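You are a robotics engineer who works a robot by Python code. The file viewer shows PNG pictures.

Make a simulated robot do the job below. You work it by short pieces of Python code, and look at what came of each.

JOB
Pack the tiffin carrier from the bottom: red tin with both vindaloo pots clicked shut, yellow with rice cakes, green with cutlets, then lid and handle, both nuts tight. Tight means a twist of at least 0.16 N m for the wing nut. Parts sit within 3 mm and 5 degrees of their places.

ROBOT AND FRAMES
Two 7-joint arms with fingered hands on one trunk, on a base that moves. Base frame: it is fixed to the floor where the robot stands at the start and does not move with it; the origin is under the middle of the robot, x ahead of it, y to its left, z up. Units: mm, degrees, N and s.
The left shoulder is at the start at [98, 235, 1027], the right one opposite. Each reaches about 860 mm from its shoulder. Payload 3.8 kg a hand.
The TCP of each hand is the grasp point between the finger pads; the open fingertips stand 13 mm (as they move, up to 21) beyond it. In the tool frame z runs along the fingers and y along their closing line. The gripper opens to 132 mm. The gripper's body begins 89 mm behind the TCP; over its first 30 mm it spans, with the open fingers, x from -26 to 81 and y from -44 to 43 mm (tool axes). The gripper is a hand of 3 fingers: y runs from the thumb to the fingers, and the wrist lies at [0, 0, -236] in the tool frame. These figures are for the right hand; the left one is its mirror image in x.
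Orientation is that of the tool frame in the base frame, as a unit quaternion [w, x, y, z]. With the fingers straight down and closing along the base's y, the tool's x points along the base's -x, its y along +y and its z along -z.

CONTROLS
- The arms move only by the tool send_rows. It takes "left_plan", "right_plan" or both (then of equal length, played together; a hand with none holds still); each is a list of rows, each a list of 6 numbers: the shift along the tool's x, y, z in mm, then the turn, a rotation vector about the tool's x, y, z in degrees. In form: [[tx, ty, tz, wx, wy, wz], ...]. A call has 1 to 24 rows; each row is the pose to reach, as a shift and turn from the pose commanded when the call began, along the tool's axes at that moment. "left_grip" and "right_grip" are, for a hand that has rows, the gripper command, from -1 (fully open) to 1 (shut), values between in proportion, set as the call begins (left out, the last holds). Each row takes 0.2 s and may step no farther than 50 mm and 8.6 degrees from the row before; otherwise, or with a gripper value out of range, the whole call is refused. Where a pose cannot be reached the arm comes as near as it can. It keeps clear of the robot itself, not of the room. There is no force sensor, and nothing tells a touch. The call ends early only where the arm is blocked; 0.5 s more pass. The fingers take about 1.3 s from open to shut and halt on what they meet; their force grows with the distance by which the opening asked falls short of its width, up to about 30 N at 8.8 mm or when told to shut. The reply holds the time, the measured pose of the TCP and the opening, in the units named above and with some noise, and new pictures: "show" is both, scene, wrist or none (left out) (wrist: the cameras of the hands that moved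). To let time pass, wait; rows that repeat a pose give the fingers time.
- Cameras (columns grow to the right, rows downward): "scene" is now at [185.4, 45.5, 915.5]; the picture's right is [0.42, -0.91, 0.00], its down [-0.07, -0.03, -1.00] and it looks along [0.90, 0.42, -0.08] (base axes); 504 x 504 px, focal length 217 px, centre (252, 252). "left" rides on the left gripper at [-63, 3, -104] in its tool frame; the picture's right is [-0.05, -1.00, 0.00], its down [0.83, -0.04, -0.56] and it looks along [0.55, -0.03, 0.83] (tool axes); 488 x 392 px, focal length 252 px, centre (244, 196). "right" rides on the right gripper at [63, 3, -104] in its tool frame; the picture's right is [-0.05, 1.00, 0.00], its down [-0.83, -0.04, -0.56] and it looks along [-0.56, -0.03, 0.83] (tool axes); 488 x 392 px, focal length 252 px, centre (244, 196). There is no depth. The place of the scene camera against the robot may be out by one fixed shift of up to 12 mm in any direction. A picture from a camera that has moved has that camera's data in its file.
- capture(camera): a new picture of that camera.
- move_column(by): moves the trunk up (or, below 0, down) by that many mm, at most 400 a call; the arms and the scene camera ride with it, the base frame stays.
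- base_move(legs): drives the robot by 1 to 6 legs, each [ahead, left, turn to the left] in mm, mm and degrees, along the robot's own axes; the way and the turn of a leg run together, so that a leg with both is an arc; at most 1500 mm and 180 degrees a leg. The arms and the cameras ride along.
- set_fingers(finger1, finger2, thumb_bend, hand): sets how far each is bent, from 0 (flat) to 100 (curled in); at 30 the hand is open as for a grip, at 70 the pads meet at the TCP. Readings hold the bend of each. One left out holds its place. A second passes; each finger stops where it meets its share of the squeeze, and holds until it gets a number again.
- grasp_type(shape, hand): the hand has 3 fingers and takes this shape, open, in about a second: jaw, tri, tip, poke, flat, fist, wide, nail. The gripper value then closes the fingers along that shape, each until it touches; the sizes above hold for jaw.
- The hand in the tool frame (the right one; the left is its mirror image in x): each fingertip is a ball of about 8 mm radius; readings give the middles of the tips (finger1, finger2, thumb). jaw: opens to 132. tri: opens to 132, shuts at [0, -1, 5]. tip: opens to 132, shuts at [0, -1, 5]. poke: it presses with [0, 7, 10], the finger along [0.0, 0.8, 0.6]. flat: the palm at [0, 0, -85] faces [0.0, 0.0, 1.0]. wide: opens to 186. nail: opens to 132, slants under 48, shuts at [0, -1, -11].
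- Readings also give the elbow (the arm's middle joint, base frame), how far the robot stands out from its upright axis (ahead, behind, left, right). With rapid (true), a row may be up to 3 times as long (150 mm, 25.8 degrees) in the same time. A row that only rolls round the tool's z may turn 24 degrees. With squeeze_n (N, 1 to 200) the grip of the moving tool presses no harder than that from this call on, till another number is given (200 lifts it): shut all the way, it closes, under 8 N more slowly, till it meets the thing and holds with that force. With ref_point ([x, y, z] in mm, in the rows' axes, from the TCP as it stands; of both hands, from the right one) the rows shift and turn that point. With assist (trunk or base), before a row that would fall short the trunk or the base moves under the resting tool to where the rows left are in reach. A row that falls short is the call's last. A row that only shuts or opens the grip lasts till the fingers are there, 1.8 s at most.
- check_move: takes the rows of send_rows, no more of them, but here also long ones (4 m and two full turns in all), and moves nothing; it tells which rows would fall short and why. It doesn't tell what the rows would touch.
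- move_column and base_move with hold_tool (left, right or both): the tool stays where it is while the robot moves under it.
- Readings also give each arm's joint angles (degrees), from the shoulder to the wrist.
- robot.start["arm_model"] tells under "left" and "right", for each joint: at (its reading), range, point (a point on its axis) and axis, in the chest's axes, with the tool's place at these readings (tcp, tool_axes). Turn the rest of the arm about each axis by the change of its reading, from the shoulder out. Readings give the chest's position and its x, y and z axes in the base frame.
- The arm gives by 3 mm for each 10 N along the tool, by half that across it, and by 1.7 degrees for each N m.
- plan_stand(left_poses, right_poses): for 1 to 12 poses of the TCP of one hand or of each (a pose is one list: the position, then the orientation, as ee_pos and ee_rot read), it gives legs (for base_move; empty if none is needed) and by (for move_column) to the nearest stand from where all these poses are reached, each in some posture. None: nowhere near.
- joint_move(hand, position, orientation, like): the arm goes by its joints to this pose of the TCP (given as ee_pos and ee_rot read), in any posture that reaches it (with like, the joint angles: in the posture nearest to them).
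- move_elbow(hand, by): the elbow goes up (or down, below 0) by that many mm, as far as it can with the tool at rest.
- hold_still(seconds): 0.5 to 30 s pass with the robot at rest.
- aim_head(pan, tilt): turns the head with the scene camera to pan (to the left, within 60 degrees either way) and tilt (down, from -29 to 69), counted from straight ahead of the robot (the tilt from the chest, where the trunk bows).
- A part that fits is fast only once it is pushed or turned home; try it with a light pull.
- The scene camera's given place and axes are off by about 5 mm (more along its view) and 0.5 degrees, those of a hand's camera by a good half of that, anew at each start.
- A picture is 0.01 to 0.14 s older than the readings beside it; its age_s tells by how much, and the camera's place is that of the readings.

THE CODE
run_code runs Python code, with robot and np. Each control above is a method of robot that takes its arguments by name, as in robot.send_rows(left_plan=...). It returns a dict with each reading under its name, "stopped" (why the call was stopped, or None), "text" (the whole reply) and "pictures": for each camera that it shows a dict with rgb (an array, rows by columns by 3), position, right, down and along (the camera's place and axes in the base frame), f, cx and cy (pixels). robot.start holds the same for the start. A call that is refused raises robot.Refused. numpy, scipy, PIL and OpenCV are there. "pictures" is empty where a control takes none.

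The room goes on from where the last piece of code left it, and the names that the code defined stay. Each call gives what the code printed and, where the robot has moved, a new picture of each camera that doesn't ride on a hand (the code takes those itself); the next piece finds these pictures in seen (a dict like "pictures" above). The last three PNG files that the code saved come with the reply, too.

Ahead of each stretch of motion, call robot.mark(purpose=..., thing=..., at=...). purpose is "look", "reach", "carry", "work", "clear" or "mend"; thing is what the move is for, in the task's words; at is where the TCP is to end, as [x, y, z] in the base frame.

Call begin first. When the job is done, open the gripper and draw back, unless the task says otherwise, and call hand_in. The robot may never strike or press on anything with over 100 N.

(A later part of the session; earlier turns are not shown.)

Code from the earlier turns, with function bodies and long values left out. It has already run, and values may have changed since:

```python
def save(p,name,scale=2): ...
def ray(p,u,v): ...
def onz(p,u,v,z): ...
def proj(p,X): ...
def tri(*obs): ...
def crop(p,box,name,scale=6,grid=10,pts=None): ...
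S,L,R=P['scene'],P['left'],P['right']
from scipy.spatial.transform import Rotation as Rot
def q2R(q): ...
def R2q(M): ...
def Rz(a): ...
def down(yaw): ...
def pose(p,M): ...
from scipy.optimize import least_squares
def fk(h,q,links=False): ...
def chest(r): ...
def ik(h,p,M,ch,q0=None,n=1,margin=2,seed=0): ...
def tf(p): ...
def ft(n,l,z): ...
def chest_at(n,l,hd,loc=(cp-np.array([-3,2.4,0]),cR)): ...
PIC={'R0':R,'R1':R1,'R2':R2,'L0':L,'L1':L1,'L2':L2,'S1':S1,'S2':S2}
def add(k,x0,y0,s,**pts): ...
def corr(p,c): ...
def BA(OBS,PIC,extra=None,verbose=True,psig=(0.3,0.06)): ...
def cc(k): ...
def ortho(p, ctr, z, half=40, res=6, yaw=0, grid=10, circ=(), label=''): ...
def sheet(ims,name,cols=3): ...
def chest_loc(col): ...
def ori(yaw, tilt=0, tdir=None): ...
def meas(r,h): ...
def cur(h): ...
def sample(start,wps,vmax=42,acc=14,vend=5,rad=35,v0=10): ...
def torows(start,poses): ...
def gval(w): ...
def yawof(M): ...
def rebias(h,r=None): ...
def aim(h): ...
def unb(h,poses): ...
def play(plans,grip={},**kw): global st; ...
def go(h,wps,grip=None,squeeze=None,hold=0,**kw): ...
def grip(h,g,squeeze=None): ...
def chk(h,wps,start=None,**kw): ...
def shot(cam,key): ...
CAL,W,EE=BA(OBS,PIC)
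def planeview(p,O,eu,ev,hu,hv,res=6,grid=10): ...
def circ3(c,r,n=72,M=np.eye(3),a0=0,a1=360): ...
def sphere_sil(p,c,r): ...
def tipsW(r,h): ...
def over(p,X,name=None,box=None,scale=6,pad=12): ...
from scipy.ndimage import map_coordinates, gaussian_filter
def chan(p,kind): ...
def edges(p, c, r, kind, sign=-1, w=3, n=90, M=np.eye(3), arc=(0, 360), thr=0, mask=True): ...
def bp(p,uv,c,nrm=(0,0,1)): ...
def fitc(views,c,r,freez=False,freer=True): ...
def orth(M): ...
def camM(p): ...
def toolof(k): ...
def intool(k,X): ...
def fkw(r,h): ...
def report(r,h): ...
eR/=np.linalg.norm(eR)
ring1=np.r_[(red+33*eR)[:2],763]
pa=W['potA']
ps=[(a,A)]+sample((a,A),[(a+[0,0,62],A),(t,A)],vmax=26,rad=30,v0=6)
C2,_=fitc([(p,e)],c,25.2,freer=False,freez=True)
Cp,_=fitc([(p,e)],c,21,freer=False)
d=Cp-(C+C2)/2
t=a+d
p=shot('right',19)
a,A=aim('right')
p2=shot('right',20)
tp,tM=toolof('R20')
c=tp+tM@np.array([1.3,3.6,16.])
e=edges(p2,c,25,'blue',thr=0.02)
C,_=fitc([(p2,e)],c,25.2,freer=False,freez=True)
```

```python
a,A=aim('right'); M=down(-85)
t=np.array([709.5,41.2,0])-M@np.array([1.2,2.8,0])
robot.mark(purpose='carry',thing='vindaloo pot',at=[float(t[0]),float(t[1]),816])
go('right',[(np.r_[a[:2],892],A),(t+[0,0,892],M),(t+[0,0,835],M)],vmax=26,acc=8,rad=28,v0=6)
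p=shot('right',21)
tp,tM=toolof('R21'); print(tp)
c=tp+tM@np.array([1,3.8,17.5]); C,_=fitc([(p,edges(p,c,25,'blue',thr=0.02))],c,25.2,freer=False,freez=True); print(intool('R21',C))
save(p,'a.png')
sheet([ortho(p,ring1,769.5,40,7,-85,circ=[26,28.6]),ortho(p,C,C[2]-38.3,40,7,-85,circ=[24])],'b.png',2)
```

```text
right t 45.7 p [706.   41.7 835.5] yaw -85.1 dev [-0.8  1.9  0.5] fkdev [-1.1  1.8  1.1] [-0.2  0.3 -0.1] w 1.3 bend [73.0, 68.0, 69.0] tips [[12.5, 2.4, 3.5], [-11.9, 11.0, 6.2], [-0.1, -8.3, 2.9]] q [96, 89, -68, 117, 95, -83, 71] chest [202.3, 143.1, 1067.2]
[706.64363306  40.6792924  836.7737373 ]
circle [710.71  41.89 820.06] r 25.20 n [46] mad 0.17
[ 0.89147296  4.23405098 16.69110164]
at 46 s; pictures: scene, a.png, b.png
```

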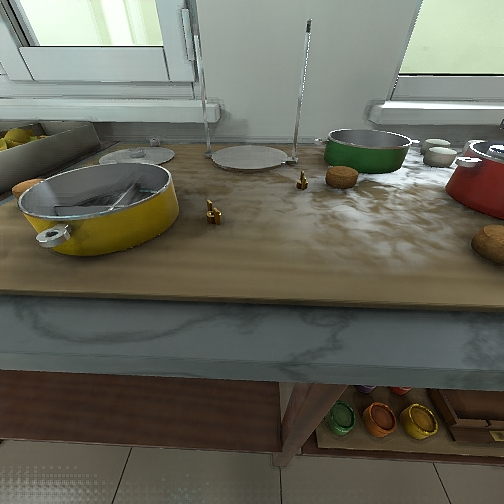

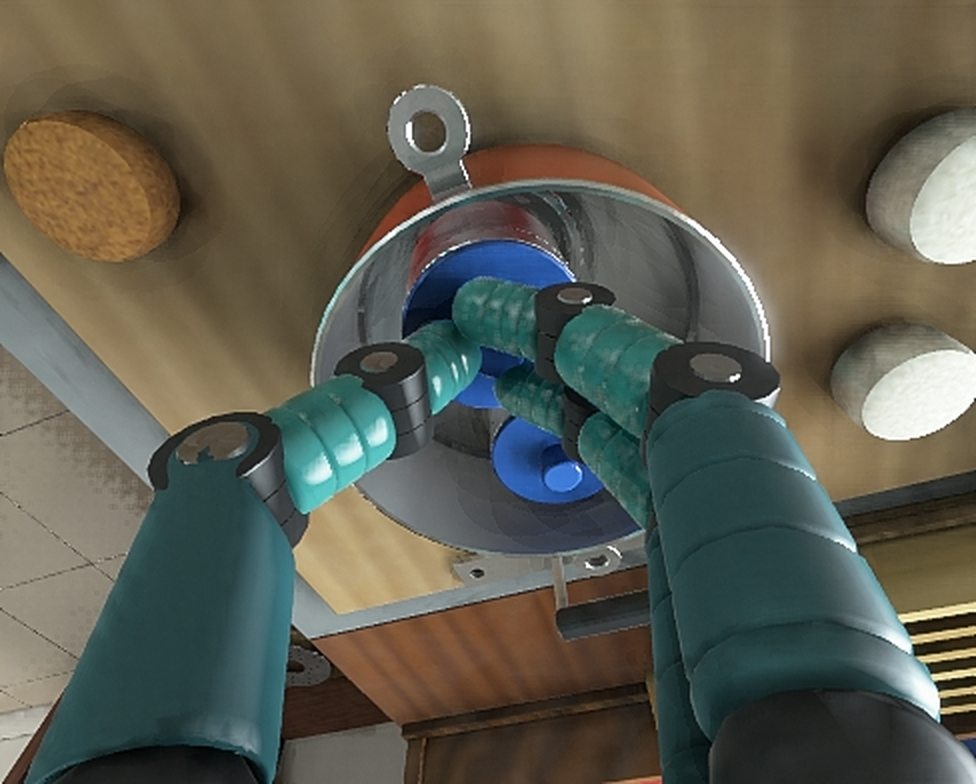

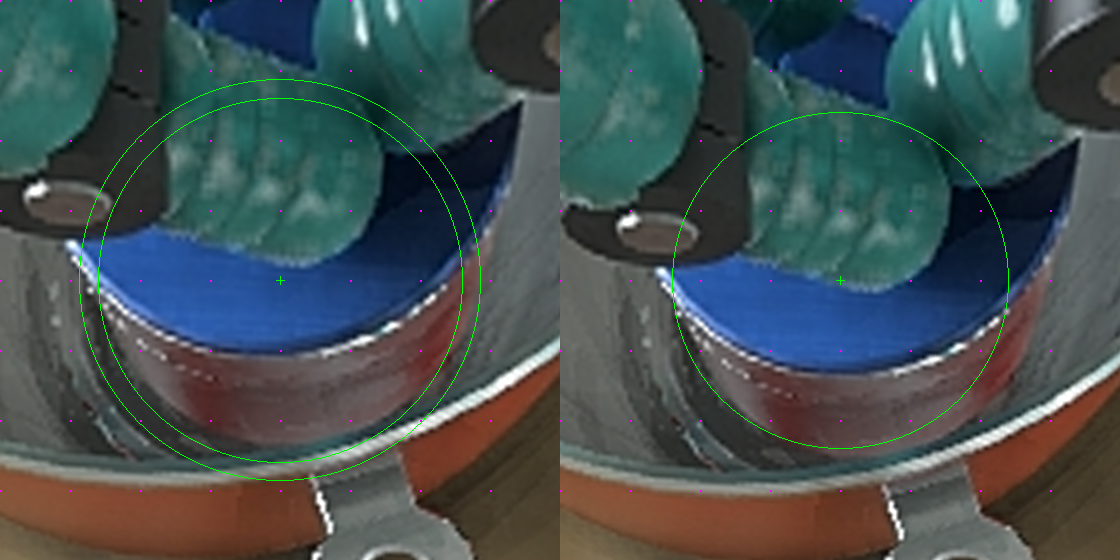

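```python
e1=onz(p,428/2,131/2,809.5);e2=onz(p,598/2,561/2,809.5);print(e1,e2,np.linalg.norm(e1-e2))
sheet([ortho(p,e1,809.5,16,16,-85,grid=5,circ=[4.5,10]),ortho(p,e2,809.5,16,16,-85,grid=5,circ=[4.5,10]),ortho(p,(e1+e2)/2,815.5,80,3.2,-85,circ=[66,68]),ortho(p,(e1+e2)/2+33*eR,769.5,40,6.4,-85,circ=[26,28.6])],'a.png',2)
crop(p,(185,85,305,185),'b.png',10)
```

```text
[692.50505331  88.55183213 809.5       ] [756.23834152 -63.94115829 809.5       ] 165.27566110917618
at 46 s; pictures: a.png, b.png
```

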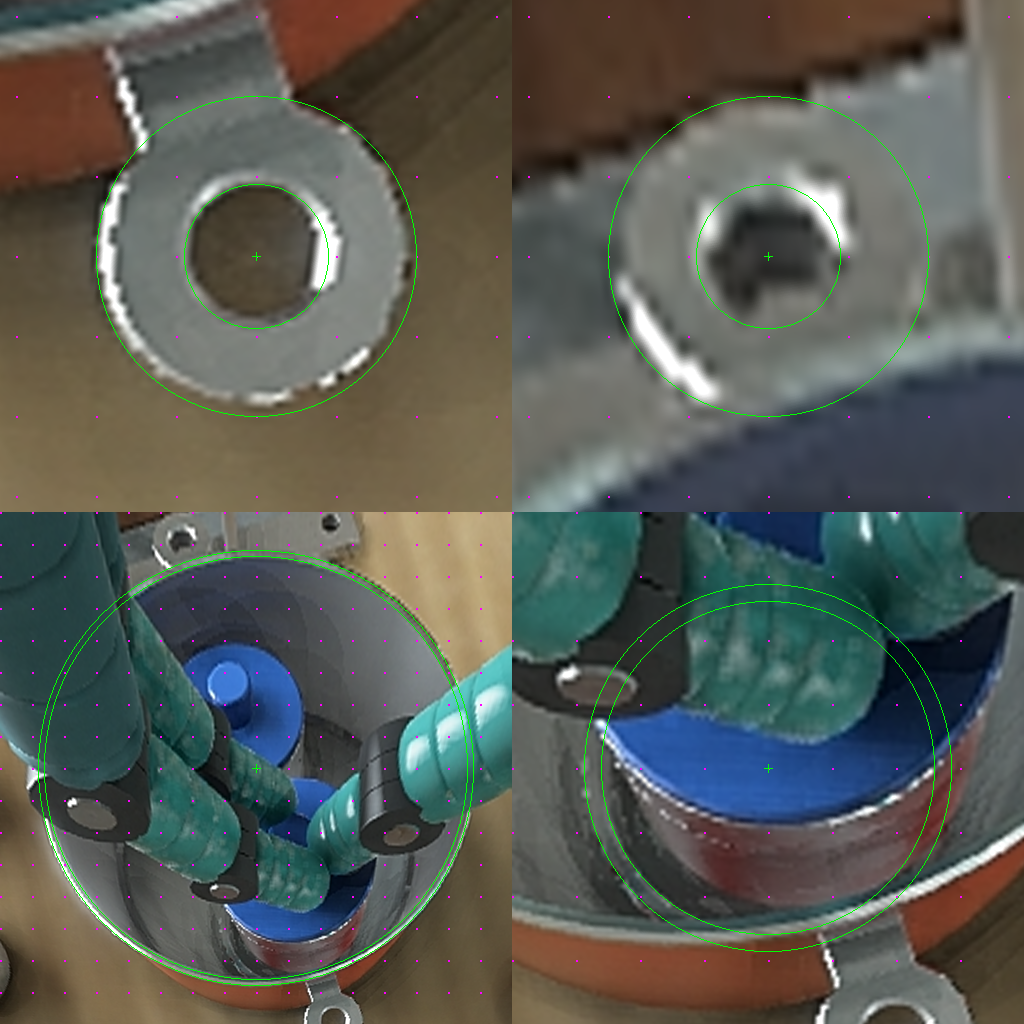

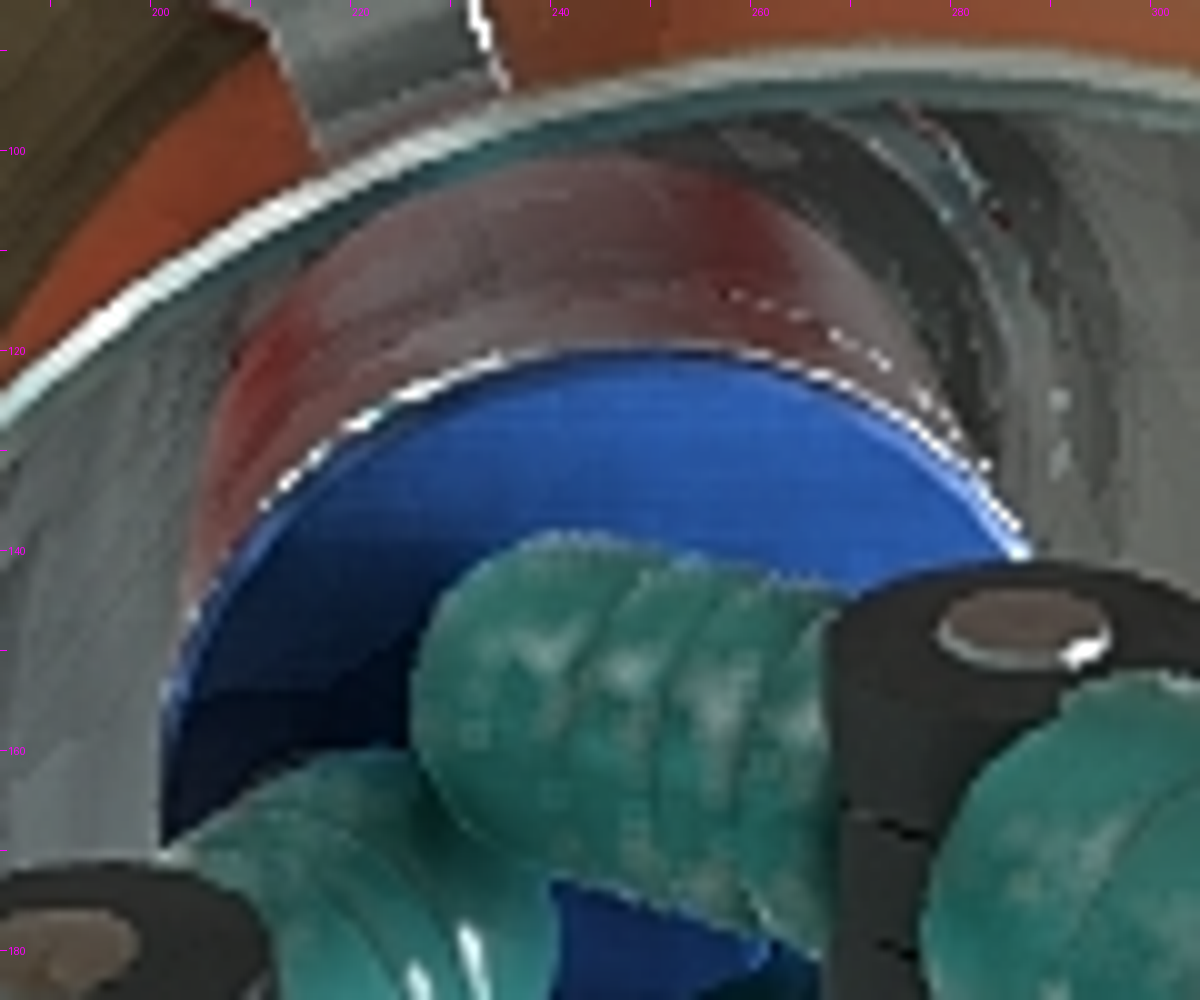

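```python
a,A=aim('right'); t=a+np.array([3.4,0.1,0])
go('right',[(t-[0,0,5],A),(t-[0,0,21],A)],vmax=7,rad=3,v0=5,vend=3)
p=shot('right',22)
tp,tM=toolof('R22'); print(tp)
c=tp+tM@np.array([1,3.8,17]); C,_=fitc([(p,edges(p,c,25,'blue',thr=0.02))],c,25.2,freer=False,freez=True); print(intool('R22',C))
crop(p,(165,65,325,225),'b.png',7)
```

```text
right t 47.0 p [711.   42.1 816.8] yaw -85.1 dev [0.8 2.2 2.8] fkdev [-0.6  1.9  2.4] [-0.2  0.2 -0.1] w 1.3 bend [73.0, 68.0, 69.0] tips [[12.5, 2.4, 3.5], [-11.9, 11.0, 6.2], [-0.1, -8.3, 2.9]] q [94, 88, -69, 116, 93, -81, 71] chest [202.0, 143.0, 1067.3]
[710.74351926  41.79393088 816.18700896]
circle [715.03  42.67 799.12] r 25.20 n [47] mad 0.15
[ 0.56731229  4.42141488 17.04492228]
at 47 s; pictures: scene, b.png
```

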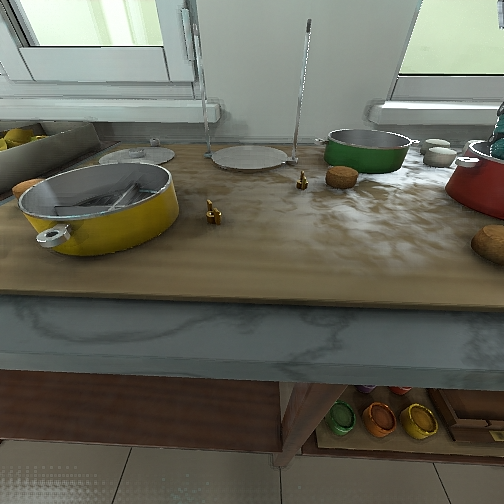

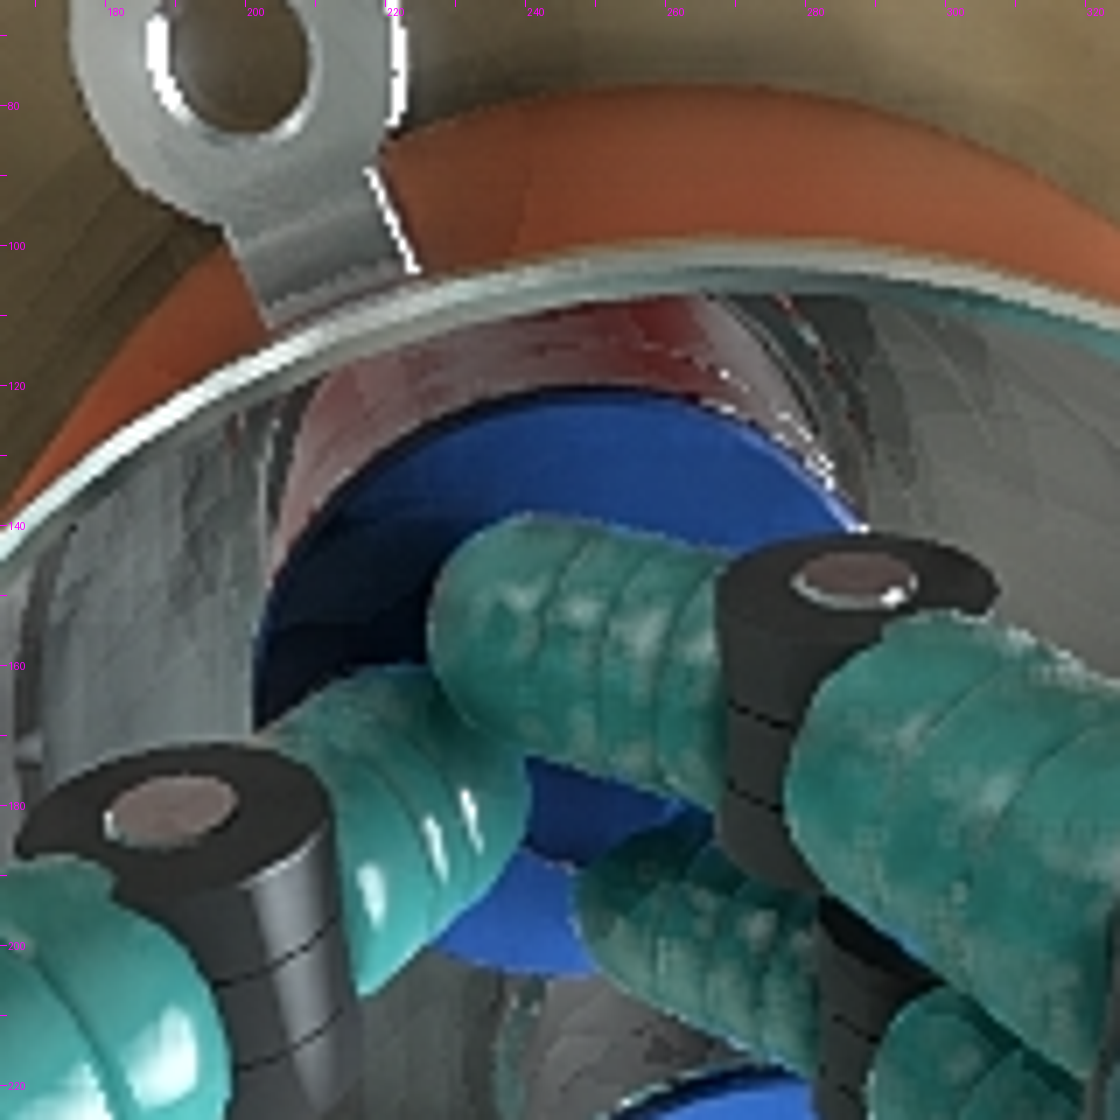

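```python
a,A=aim('right')
robot.mark(purpose='clear',thing='vindaloo pot',at=[float(a[0]),float(a[1]),860])
play({'right':[(a+[0,0,1.5],A)]*2},{'right':gval(20)})
robot.mark(purpose='reach',thing='red tin',at=[723,11,801])
go('right',[(a+[0,0,35],A,15),((723,11,868),down(-25))],grip=None,vmax=42)
p=shot('right',23); save(p,'a.png')
PIC['S0']=S
tpl,tMl=meas(robot.start,'left')
planeview(cc('S0'),tpl,-tMl[:,1],tMl[:,2],(-100,100),(-140,30),5).save('b.png')
```

```text
right t 47.9 p [710.9  41.9 816.6] yaw -85.1 dev [0.7 2.  1.1] fkdev [-0.1  2.2  1.5] [-0.2  0.3 -0.1] w 22.8 bend [62.0, 63.0, 63.0] tips [[11.8, 19.9, 4.9], [-12.2, 18.9, 5.0], [0.2, -19.8, 4.3]] q [94, 88, -69, 116, 93, -81, 70] chest [202.3, 143.1, 1067.2]
right t 50.6 p [722.   10.2 868.1] yaw -25.0 dev [-1.  -0.8  0.1] fkdev [1.  1.6 2.2] [-0.2  0.2  0. ] w 21.4 bend [64.0, 64.0, 63.0] tips [[12.3, 17.7, 5.6], [-12.3, 18.6, 4.7], [0.2, -19.8, 4.3]] q [94, 94, -64, 114, 98, -86, 4] chest [202.9, 143.4, 1071.5]
at 51 s; pictures: scene, a.png, b.png
```

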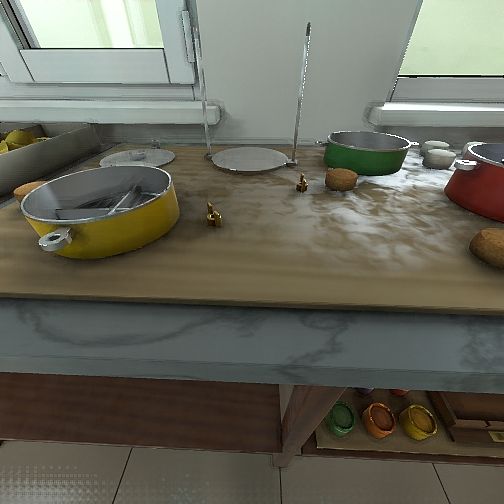

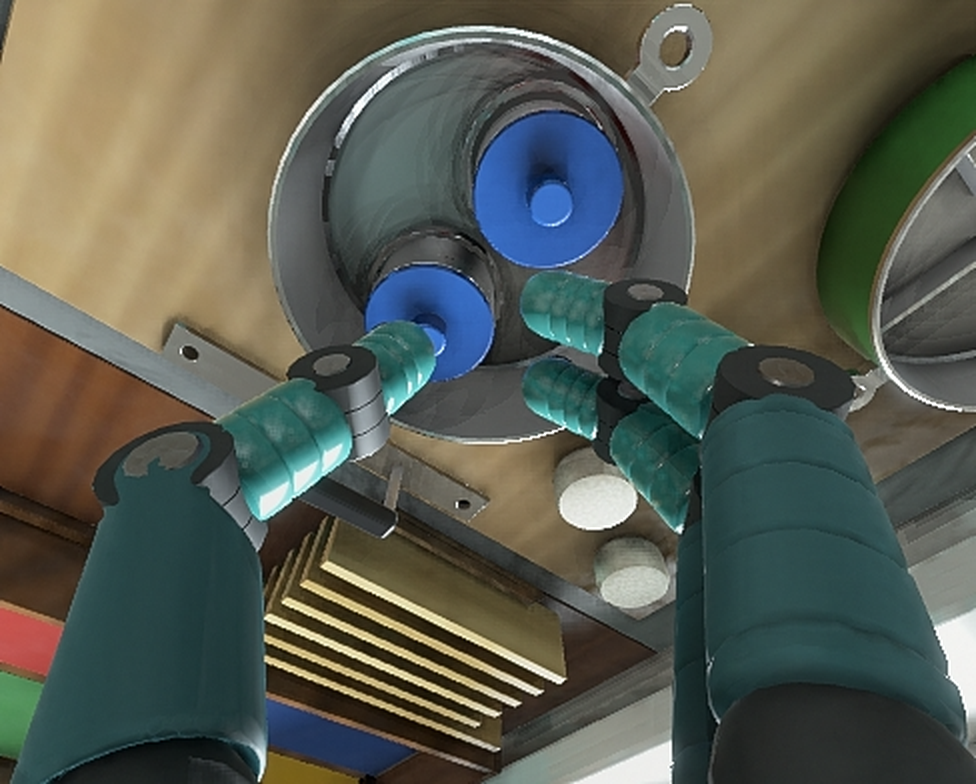

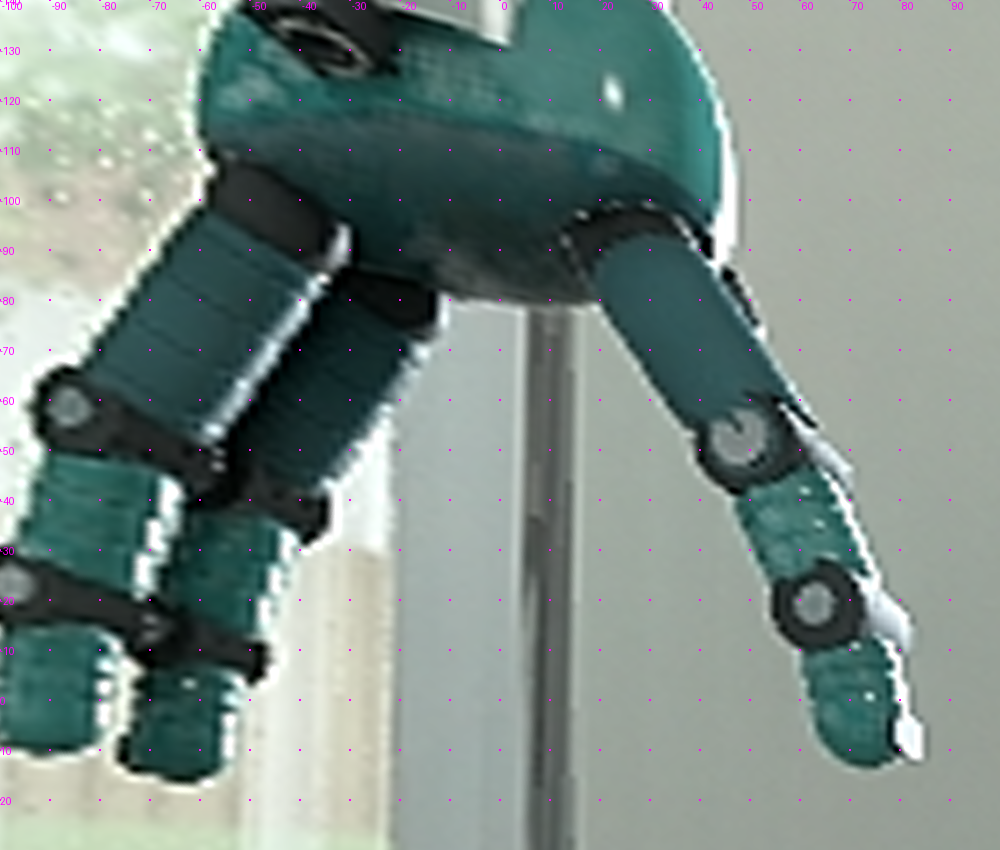

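```python
tp,tM=toolof('R23'); print(tp)
c=np.array([723,11,816.])
def rimfit(p,c,r=67,w=3,freez=True,freer=True,arc=(0,360)):
    # centre line of the bright rim: use both sides
    C=gaussian_filter(chan(p,'gray'),0.5); T=chan(p,'teal'); B=chan(p,'blue'); out=[]; t=np.arange(-w,w+.01,0.1)
    for X in circ3(c,1,180,np.eye(3),*arc):
        d=X-np.array(c); uv=proj(p,np.array(c)+(r+t)[:,None]*d); H,Wd=C.shape
        if uv.min()<2 or uv[:,0].max()>Wd-2 or uv[:,1].max()>H-2: continue
        co=[uv[:,1]-.5,uv[:,0]-.5]
        if ((map_coordinates(T,co,order=1)>0.12)&(map_coordinates(B,co,order=1)<0.03)).any(): continue
        v=map_coordinates(C,co,order=3); k=v.argmax()
        if 3<k<len(t)-4: out.append(uv[k])
    return np.array(out)
e=rimfit(p,c); Cr,rr=fitc([(p,e)],c,67); print(intool('R23',Cr))
for k in ('R13','R14','R21','R22'):
    q=cc(k); e2=rimfit(q,c); print(k,end=' '); fitc([(q,e2)],c,67)
eN=onz(p,676/2,45/2,809.6); print(eN,np.linalg.norm((eN-Cr)[:2]))
sheet([ortho(p,Cr,816,100,5,-25,circ=[66,68]),ortho(p,eN,809.6,16,16,-25,grid=5,circ=[4.4,9.5])],'a.png',2)
robot.mark(purpose='reach',thing='red tin',at=[723,11,805])
r=robot.grasp_type(shape='wide',hand='right'); st=r; report(r,'right')
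p=shot('right',24); save(p,'b.png')
```

```text
[724.61087672  11.68034423 868.5361512 ]
circle [723.03  11.55 816.  ] r 67.32 n [144] mad 0.13
[ 1.31688022 -0.56531427 52.54064263]
R13 circle [722.47   9.59 816.  ] r 67.47 n [130] mad 0.11
R14 circle [721.63  10.78 816.  ] r 67.65 n [127] mad 0.23
R21 circle [724.26  11.52 816.  ] r 68.18 n [119] mad 0.19
R22 circle [724.06  13.07 816.  ] r 67.54 n [70] mad 0.22
[691.04119305  87.62891795 809.6       ] 82.52640896912055
right t 51.5 p [721.9  10.3 867.9] yaw -25.2 dev [-1.1 -0.7 -0.1] fkdev [0.9 1.2 2.2] [-0.3  0.2 -0.2] w 153.3 bend [5.0, 3.0, 32.0] tips [[12.1, 99.6, -9.6], [-12.3, 101.3, -11.2], [-0.2, -96.8, -11.7]] q [94, 94, -64, 114, 98, -86, 4] chest [202.9, 143.4, 1071.5]
at 52 s; pictures: scene, a.png, b.png
```

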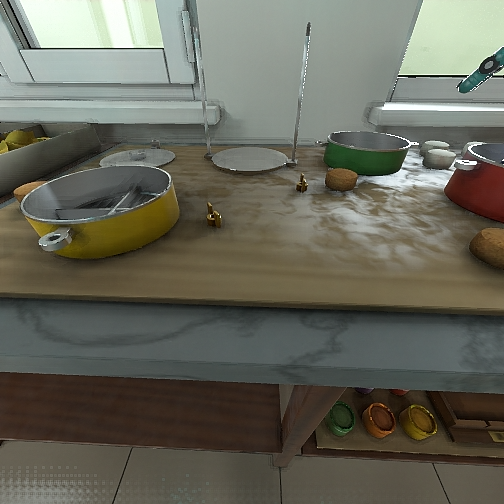

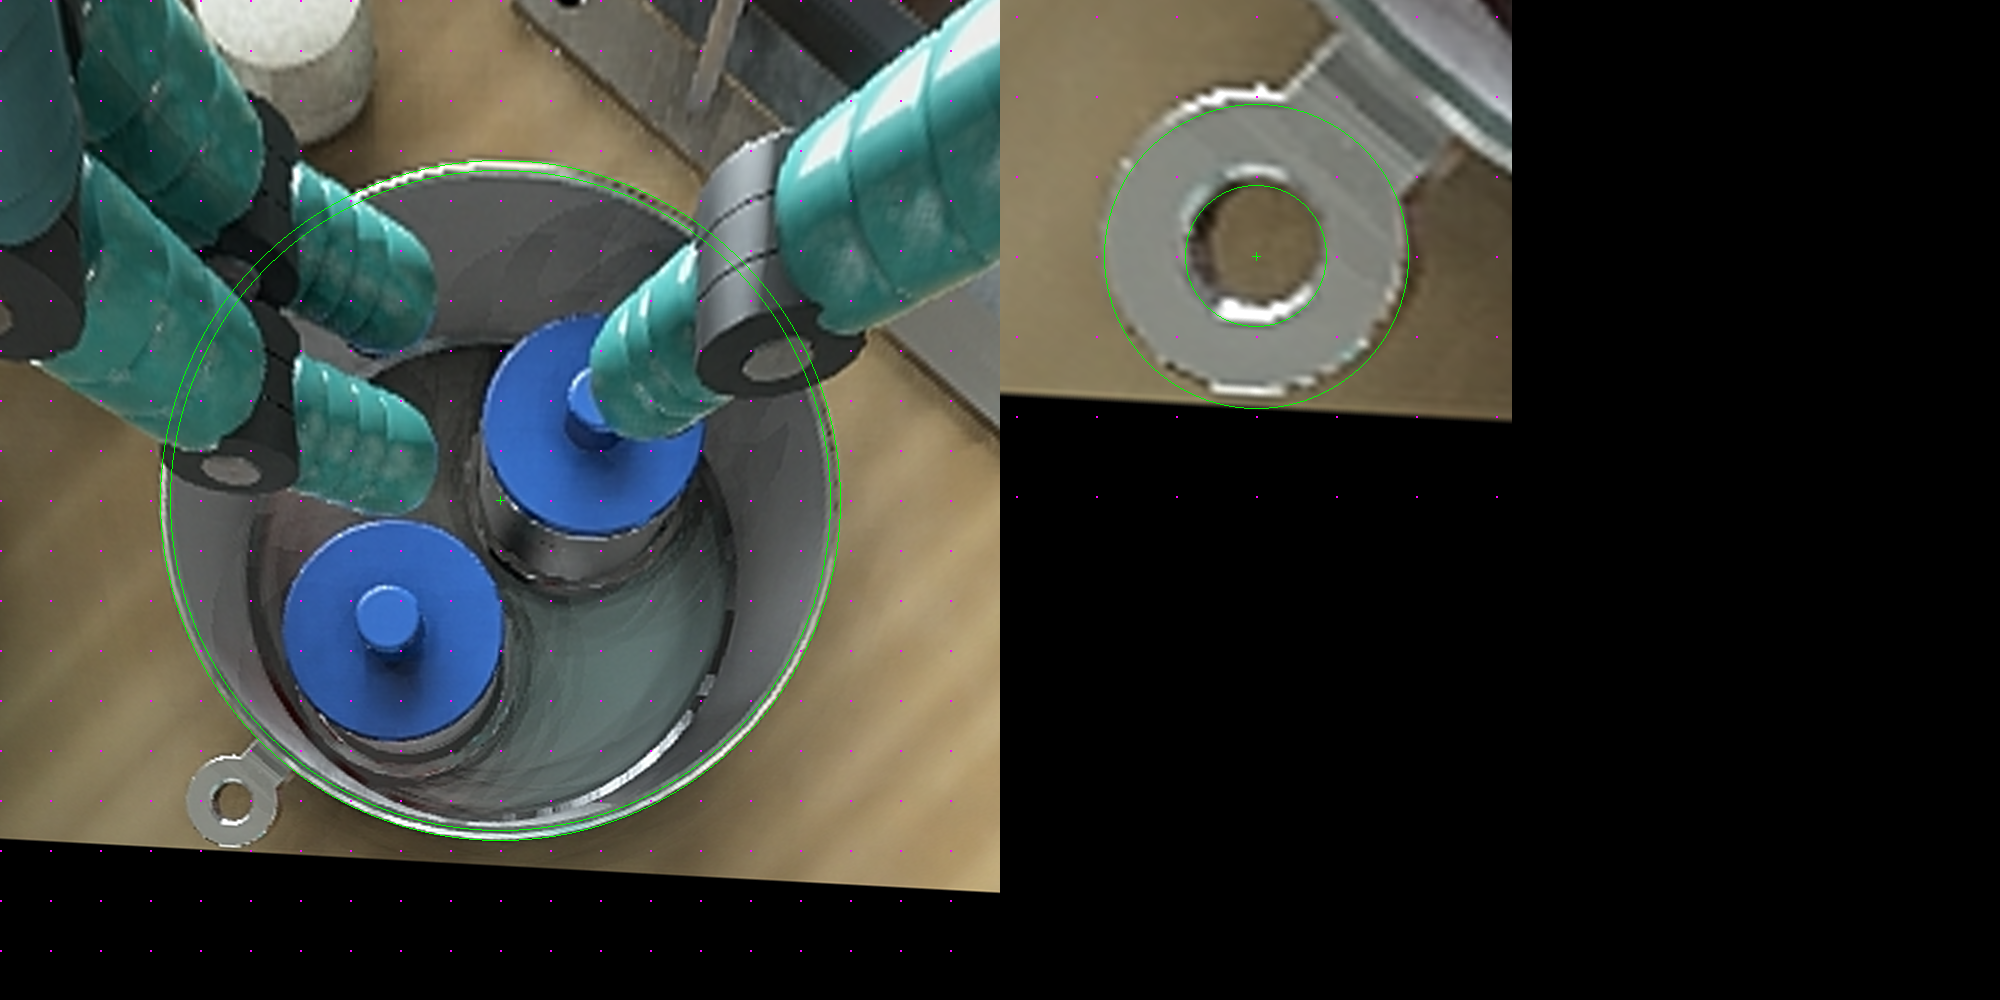

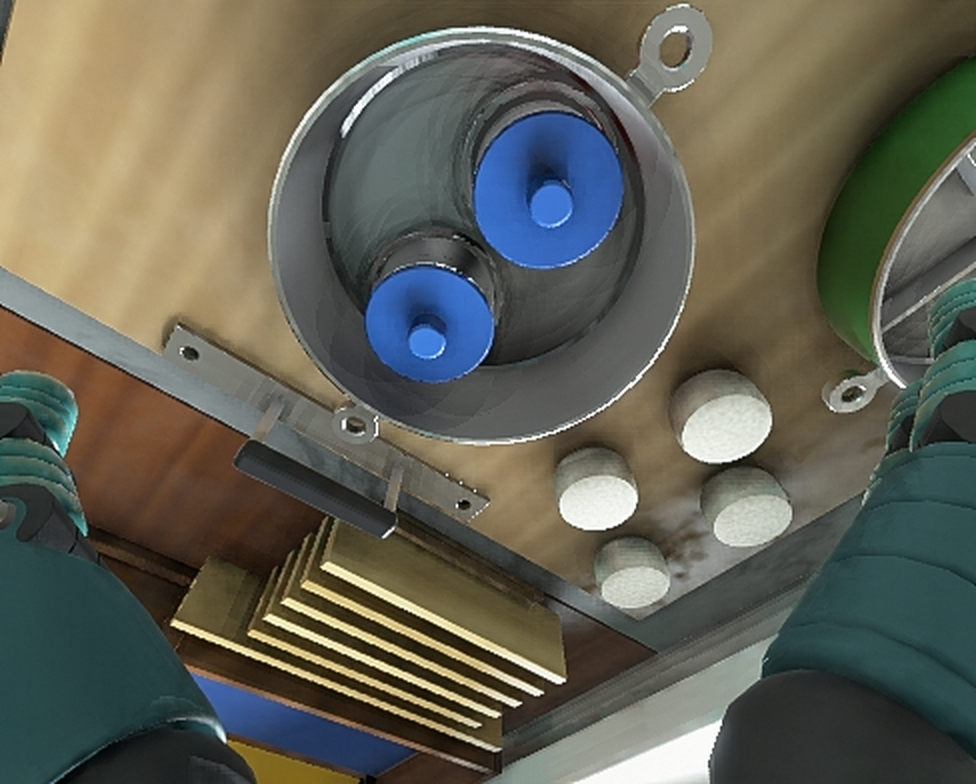

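```python
a,A=aim('right'); M=down(-19)
t=a+A@np.array([0.6,-0.6,0]); t[2]=805.5
go('right',[(t+[0,0,35],M),(t,M)],grip=-0.72,vmax=22,rad=12,vend=4)
p=shot('right',25)
grip('right',1,squeeze=22)
p2=shot('right',26); save(p,'a.png'); save(p2,'b.png')
```

```text
right t 53.1 p [721.2  10.4 806.7] yaw -19.2 dev [-1.  -0.3  1.2] fkdev [0.4 1.3 2.2] [-0.3  0.2 -0.2] w 154.2 bend [18.0, 18.0, 10.0] tips [[11.3, 88.1, -3.1], [-11.7, 87.1, -2.0], [-0.3, -88.1, -4.5]] q [87, 91, -66, 114, 92, -79, -1] chest [202.9, 143.4, 1071.5]
right t 54.7 p [721.   11.4 808. ] yaw -19.2 dev [-1.2  0.7  2.5] fkdev [0.8 0.6 3.2] [-0.3  0.2 -0.2] w 128.9 bend [31.0, 30.0, 31.0] tips [[11.6, 72.3, 5.1], [-12.6, 72.7, 5.6], [0.2, -73.8, 4.2]] q [88, 91, -66, 114, 92, -79, -1] chest [202.8, 143.4, 1071.5]
at 55 s; pictures: scene, a.png, b.png
```

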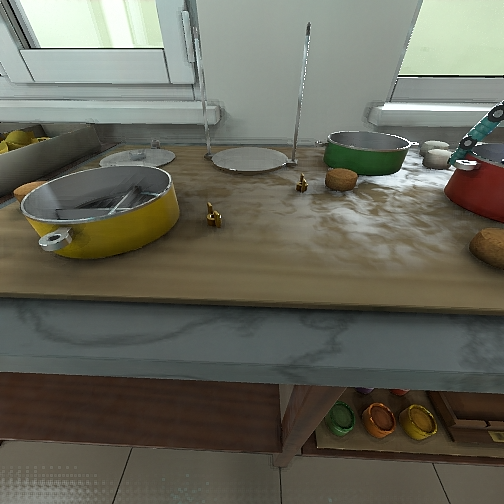

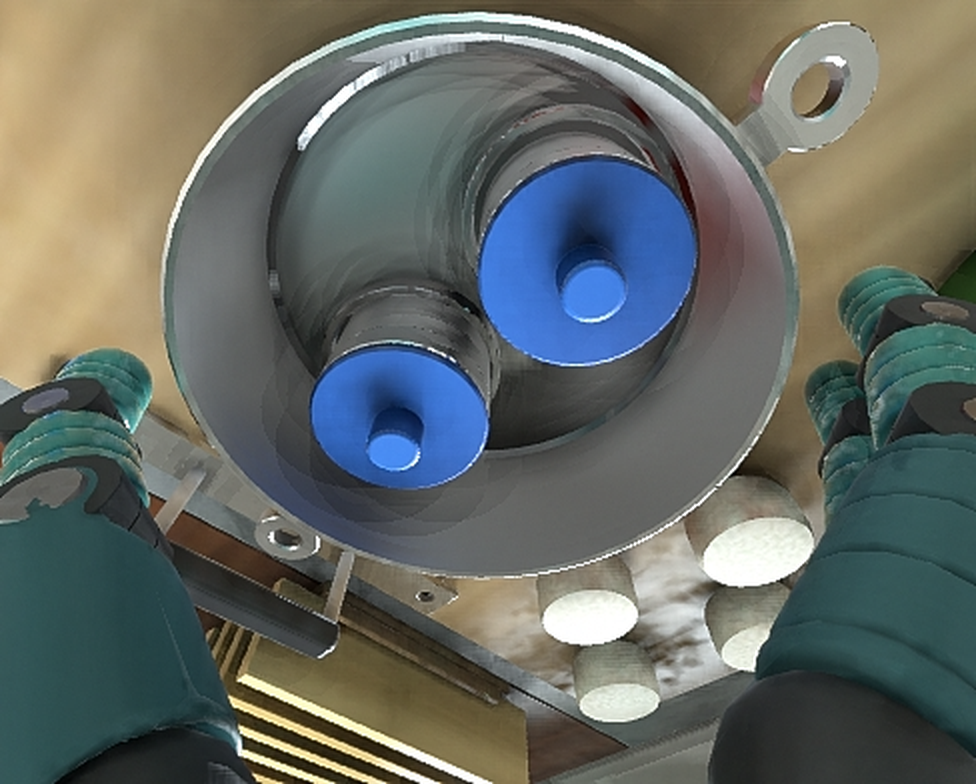

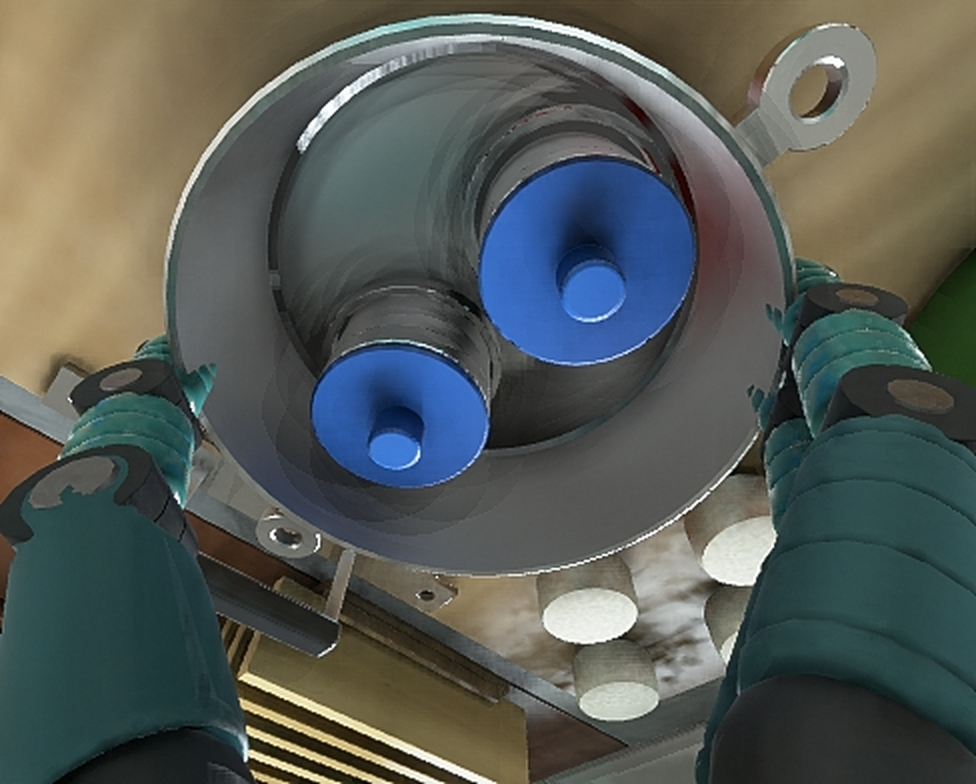

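```python
pl=np.array([735.5,390.7,763.]); PV=[]
for k in ('R2','R3','R4','R5','R6','R8'):
    q=cc(k); e=edges(q,pl,66,'rb',sign=1,thr=0.01,w=5,n=180); print(k,end=' '); Cq,_=fitc([(q,e)],pl,66); PV.append((q,e))
uR=np.array([np.cos(np.radians(100.3)),np.sin(np.radians(100.3)),0])
rR=pl-82*uR; rL=pl+82*uR
sheet([ortho(cc(k),x,763,18,11,10.3,grid=5,circ=[3],label=k+n) for k,x,n in (('R2',rR,'R'),('R3',rR,'R'),('R3',rL,'L'),('R4',rR,'R'),('R4',rL,'L'),('R5',rR,'R'),('R6',rR,'R'),('R6',rL,'L'),('R8',rR,'R'))],'a.png',3)
sheet([ortho(cc(k),x,939.5,18,11,10.3,grid=5,circ=[3],label=k+n) for k,x,n in (('R2',rR,'R'),('R3',rR,'R'),('R3',rL,'L'),('R4',rR,'R'),('R4',rL,'L'))],'b.png',3)
```

```text
R2 circle [-226.6  1092.29  763.  ] r 1248.31 n [15] mad 0.17
R3 circle [734.99 390.33 763.  ] r 71.04 n [24] mad 0.14
R4 Traceback (most recent call last):
  File "code46", line 4, in <module>
    q=cc(k); e=edges(q,pl,66,'rb',sign=1,thr=0.01,w=5,n=180); print(k,end=' '); Cq,_=fitc([(q,e)],pl,66); PV.append((q,e))
                                                                                     ~~~~^^^^^^^^^^^^^^^
  File "code21", line 26, in fitc
    s=least_squares(f,np.r_[c,r],loss='cauchy',f_scale=0.3); C,rr=un(s.x)
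  File "code21", line 25, in f
    C,rr=un(x); return np.concatenate([np.linalg.norm(bp(p,uv,C)-C,axis=1)-rr for p,uv in views]+[1e-4*(x-np.r_[c,r])])
                                                      ~~^^^^^^^^
  File "code21", line 20, in bp
    d=np.array(p['along'])+np.outer((uv[:,0]-p['cx'])/p['f'],p['right'])+np.outer((uv[:,1]-p['cy'])/p['f'],p['down'])
                                     ~~^^^^^
IndexError: too many indices for array: array is 1-dimensional, but 2 were indexed
at 55 s; pictures: none, as the robot has not moved
```

```python
PV=[]
for k in ('R2','R3','R4','R5','R6','R8'):
    q=cc(k); e=edges(q,pl,71,'rb',sign=1,thr=0.01,w=4,n=180); print(k,end=' '); Cq,_=fitc([(q,e)],pl,71); PV.append((q,e))
uR=np.array([np.cos(np.radians(100.3)),np.sin(np.radians(100.3)),0])
rR=pl-82*uR; rL=pl+82*uR
sheet([ortho(cc(k),x,763,18,11,10.3,grid=5,circ=[3],label=k+n) for k,x,n in (('R2',rR,'R'),('R3',rR,'R'),('R3',rL,'L'),('R4',rR,'R'),('R4',rL,'L'),('R5',rR,'R'),('R6',rR,'R'),('R6',rL,'L'),('R8',rR,'R'))],'a.png',3)
sheet([ortho(cc(k),x,939.5,18,11,10.3,grid=5,circ=[3],label=k+n) for k,x,n in (('R2',rR,'R'),('R3',rR,'R'),('R3',rL,'L'),('R4',rR,'R'),('R4',rL,'L'))],'b.png',3)
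```

```text
R2 circle [735.14 390.86 763.  ] r 72.87 n [141] mad 0.38
R3 circle [734.83 388.55 763.  ] r 72.83 n [126] mad 0.30
R4 circle [735.96 391.3  763.  ] r 72.84 n [163] mad 0.33
R5 circle [738.74 390.42 763.  ] r 73.69 n [56] mad 0.14
R6 circle [737.95 391.71 763.  ] r 73.83 n [80] mad 0.15
R8 circle [739.39 391.61 763.  ] r 74.21 n [52] mad 0.10
at 55 s; pictures: a.png, b.png
```

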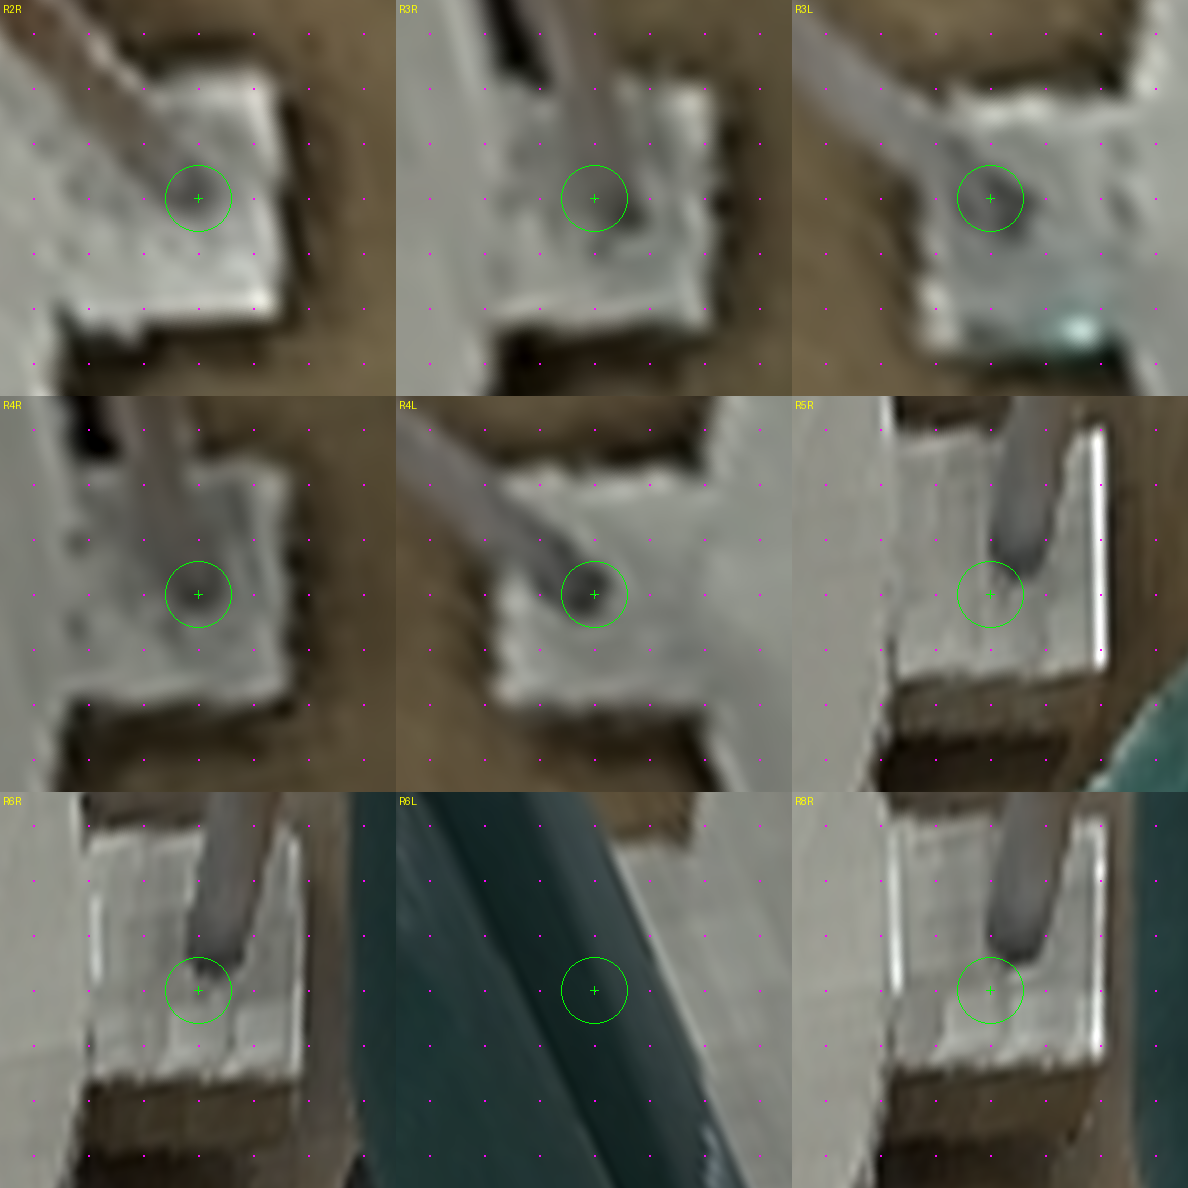

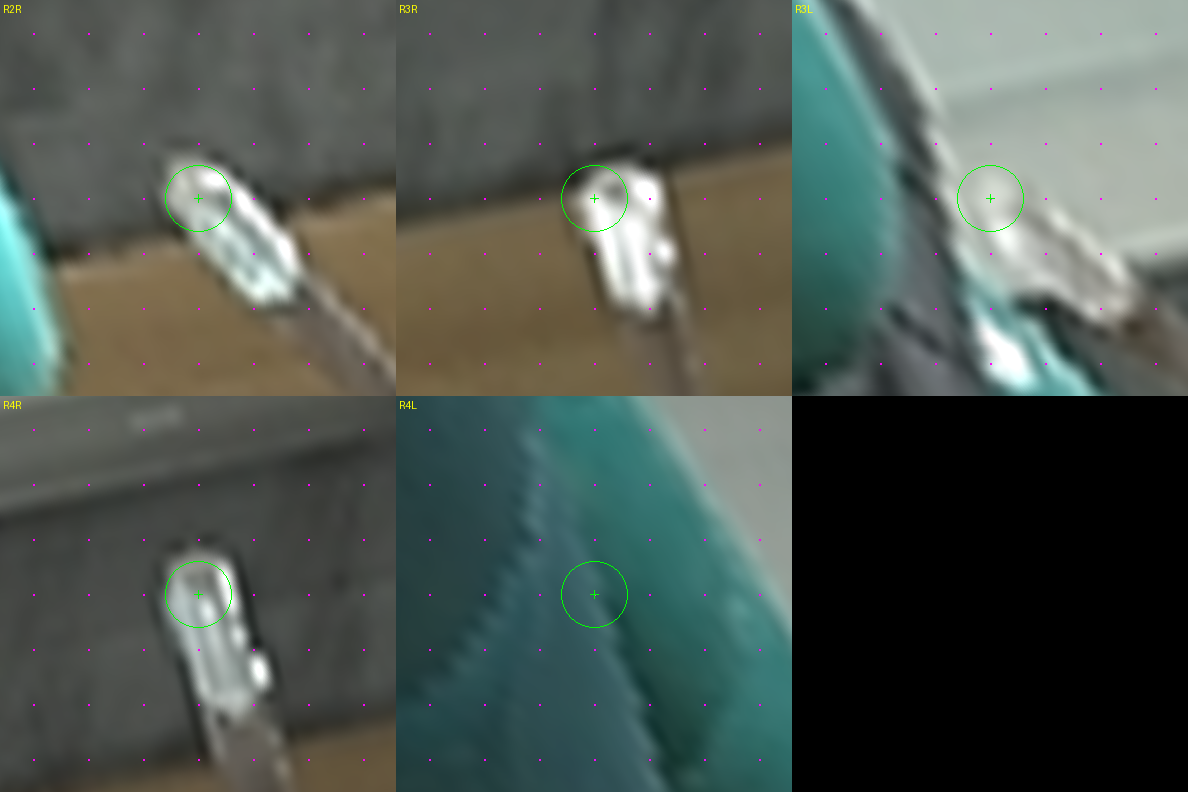

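```python
a,A=aim('right')
robot.mark(purpose='carry',thing='red tin',at=[735.6,390.9,815])
go('right',[(a+[0,0,25],A)],vmax=10,v0=4,acc=4,vend=6)
p=shot('right',27)
def tinpose(k,c0,r=67.3,w=3,show=True):
    # 5-dof rim fit, in the tool frame
    q=cc(k); tp,tM=toolof(k); c=tp+tM@np.array(c0); e=rimfit(q,c,r,w=w)
    def un(x): return x[:3],Rot.from_rotvec([x[3],x[4],0]).as_matrix()
    def f(x):
        C,Mx=un(x); return np.linalg.norm(bp(q,e,C,Mx[:,2])-C,axis=1)-r
    s=least_squares(f,np.r_[c,0,0],loss='cauchy',f_scale=0.3,x_scale=[1,1,1,.01,.01]); C,Mx=un(s.x)
    print(k,'rim in tool',intool(k,C).round(2),'world',C.round(1),'normal',Mx[:,2].round(4),'n',len(e),'mad %.2f'%np.median(np.abs(s.fun)))
    return C,Mx
for k in ('R25','R26','R27'): tinpose(k,[0.5,0,-8])
sheet([crop(cc(k),b,'t.jpg',s_) for k in ('R26','R27') for b,s_ in (((360,0,450,90),6),((115,240,175,300),9))],'a.png',2)
```

```text
right t 56.0 p [722.2  11.7 832.4] yaw -19.2 dev [-0.   1.   1.9] fkdev [0.2 1.  2.6] [-0.2  0.2 -0.2] w 128.9 bend [32.0, 31.0, 31.0] tips [[11.2, 71.4, 4.5], [-12.6, 72.7, 5.6], [-0.4, -74.8, 4.5]] q [94, 93, -69, 115, 96, -81, -1] chest [203.0, 142.2, 1067.5]
R25 rim in tool [ 0.36 -0.2  -9.46] world [721.8  11.2 817.9] normal [ 0.0053 -0.0021  1.    ] n 167 mad 0.16
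R26 rim in tool [ 0.69 -0.61 -7.93] world [721.8  11.7 816.2] normal [-0.0141 -0.0152  0.9998] n 141 mad 0.24
R27 rim in tool [ 0.53 -1.39 -7.59] world [722.   11.5 840.3] normal [-0.0079 -0.027   0.9996] n 122 mad 0.23
at 56 s; pictures: scene, a.png
```

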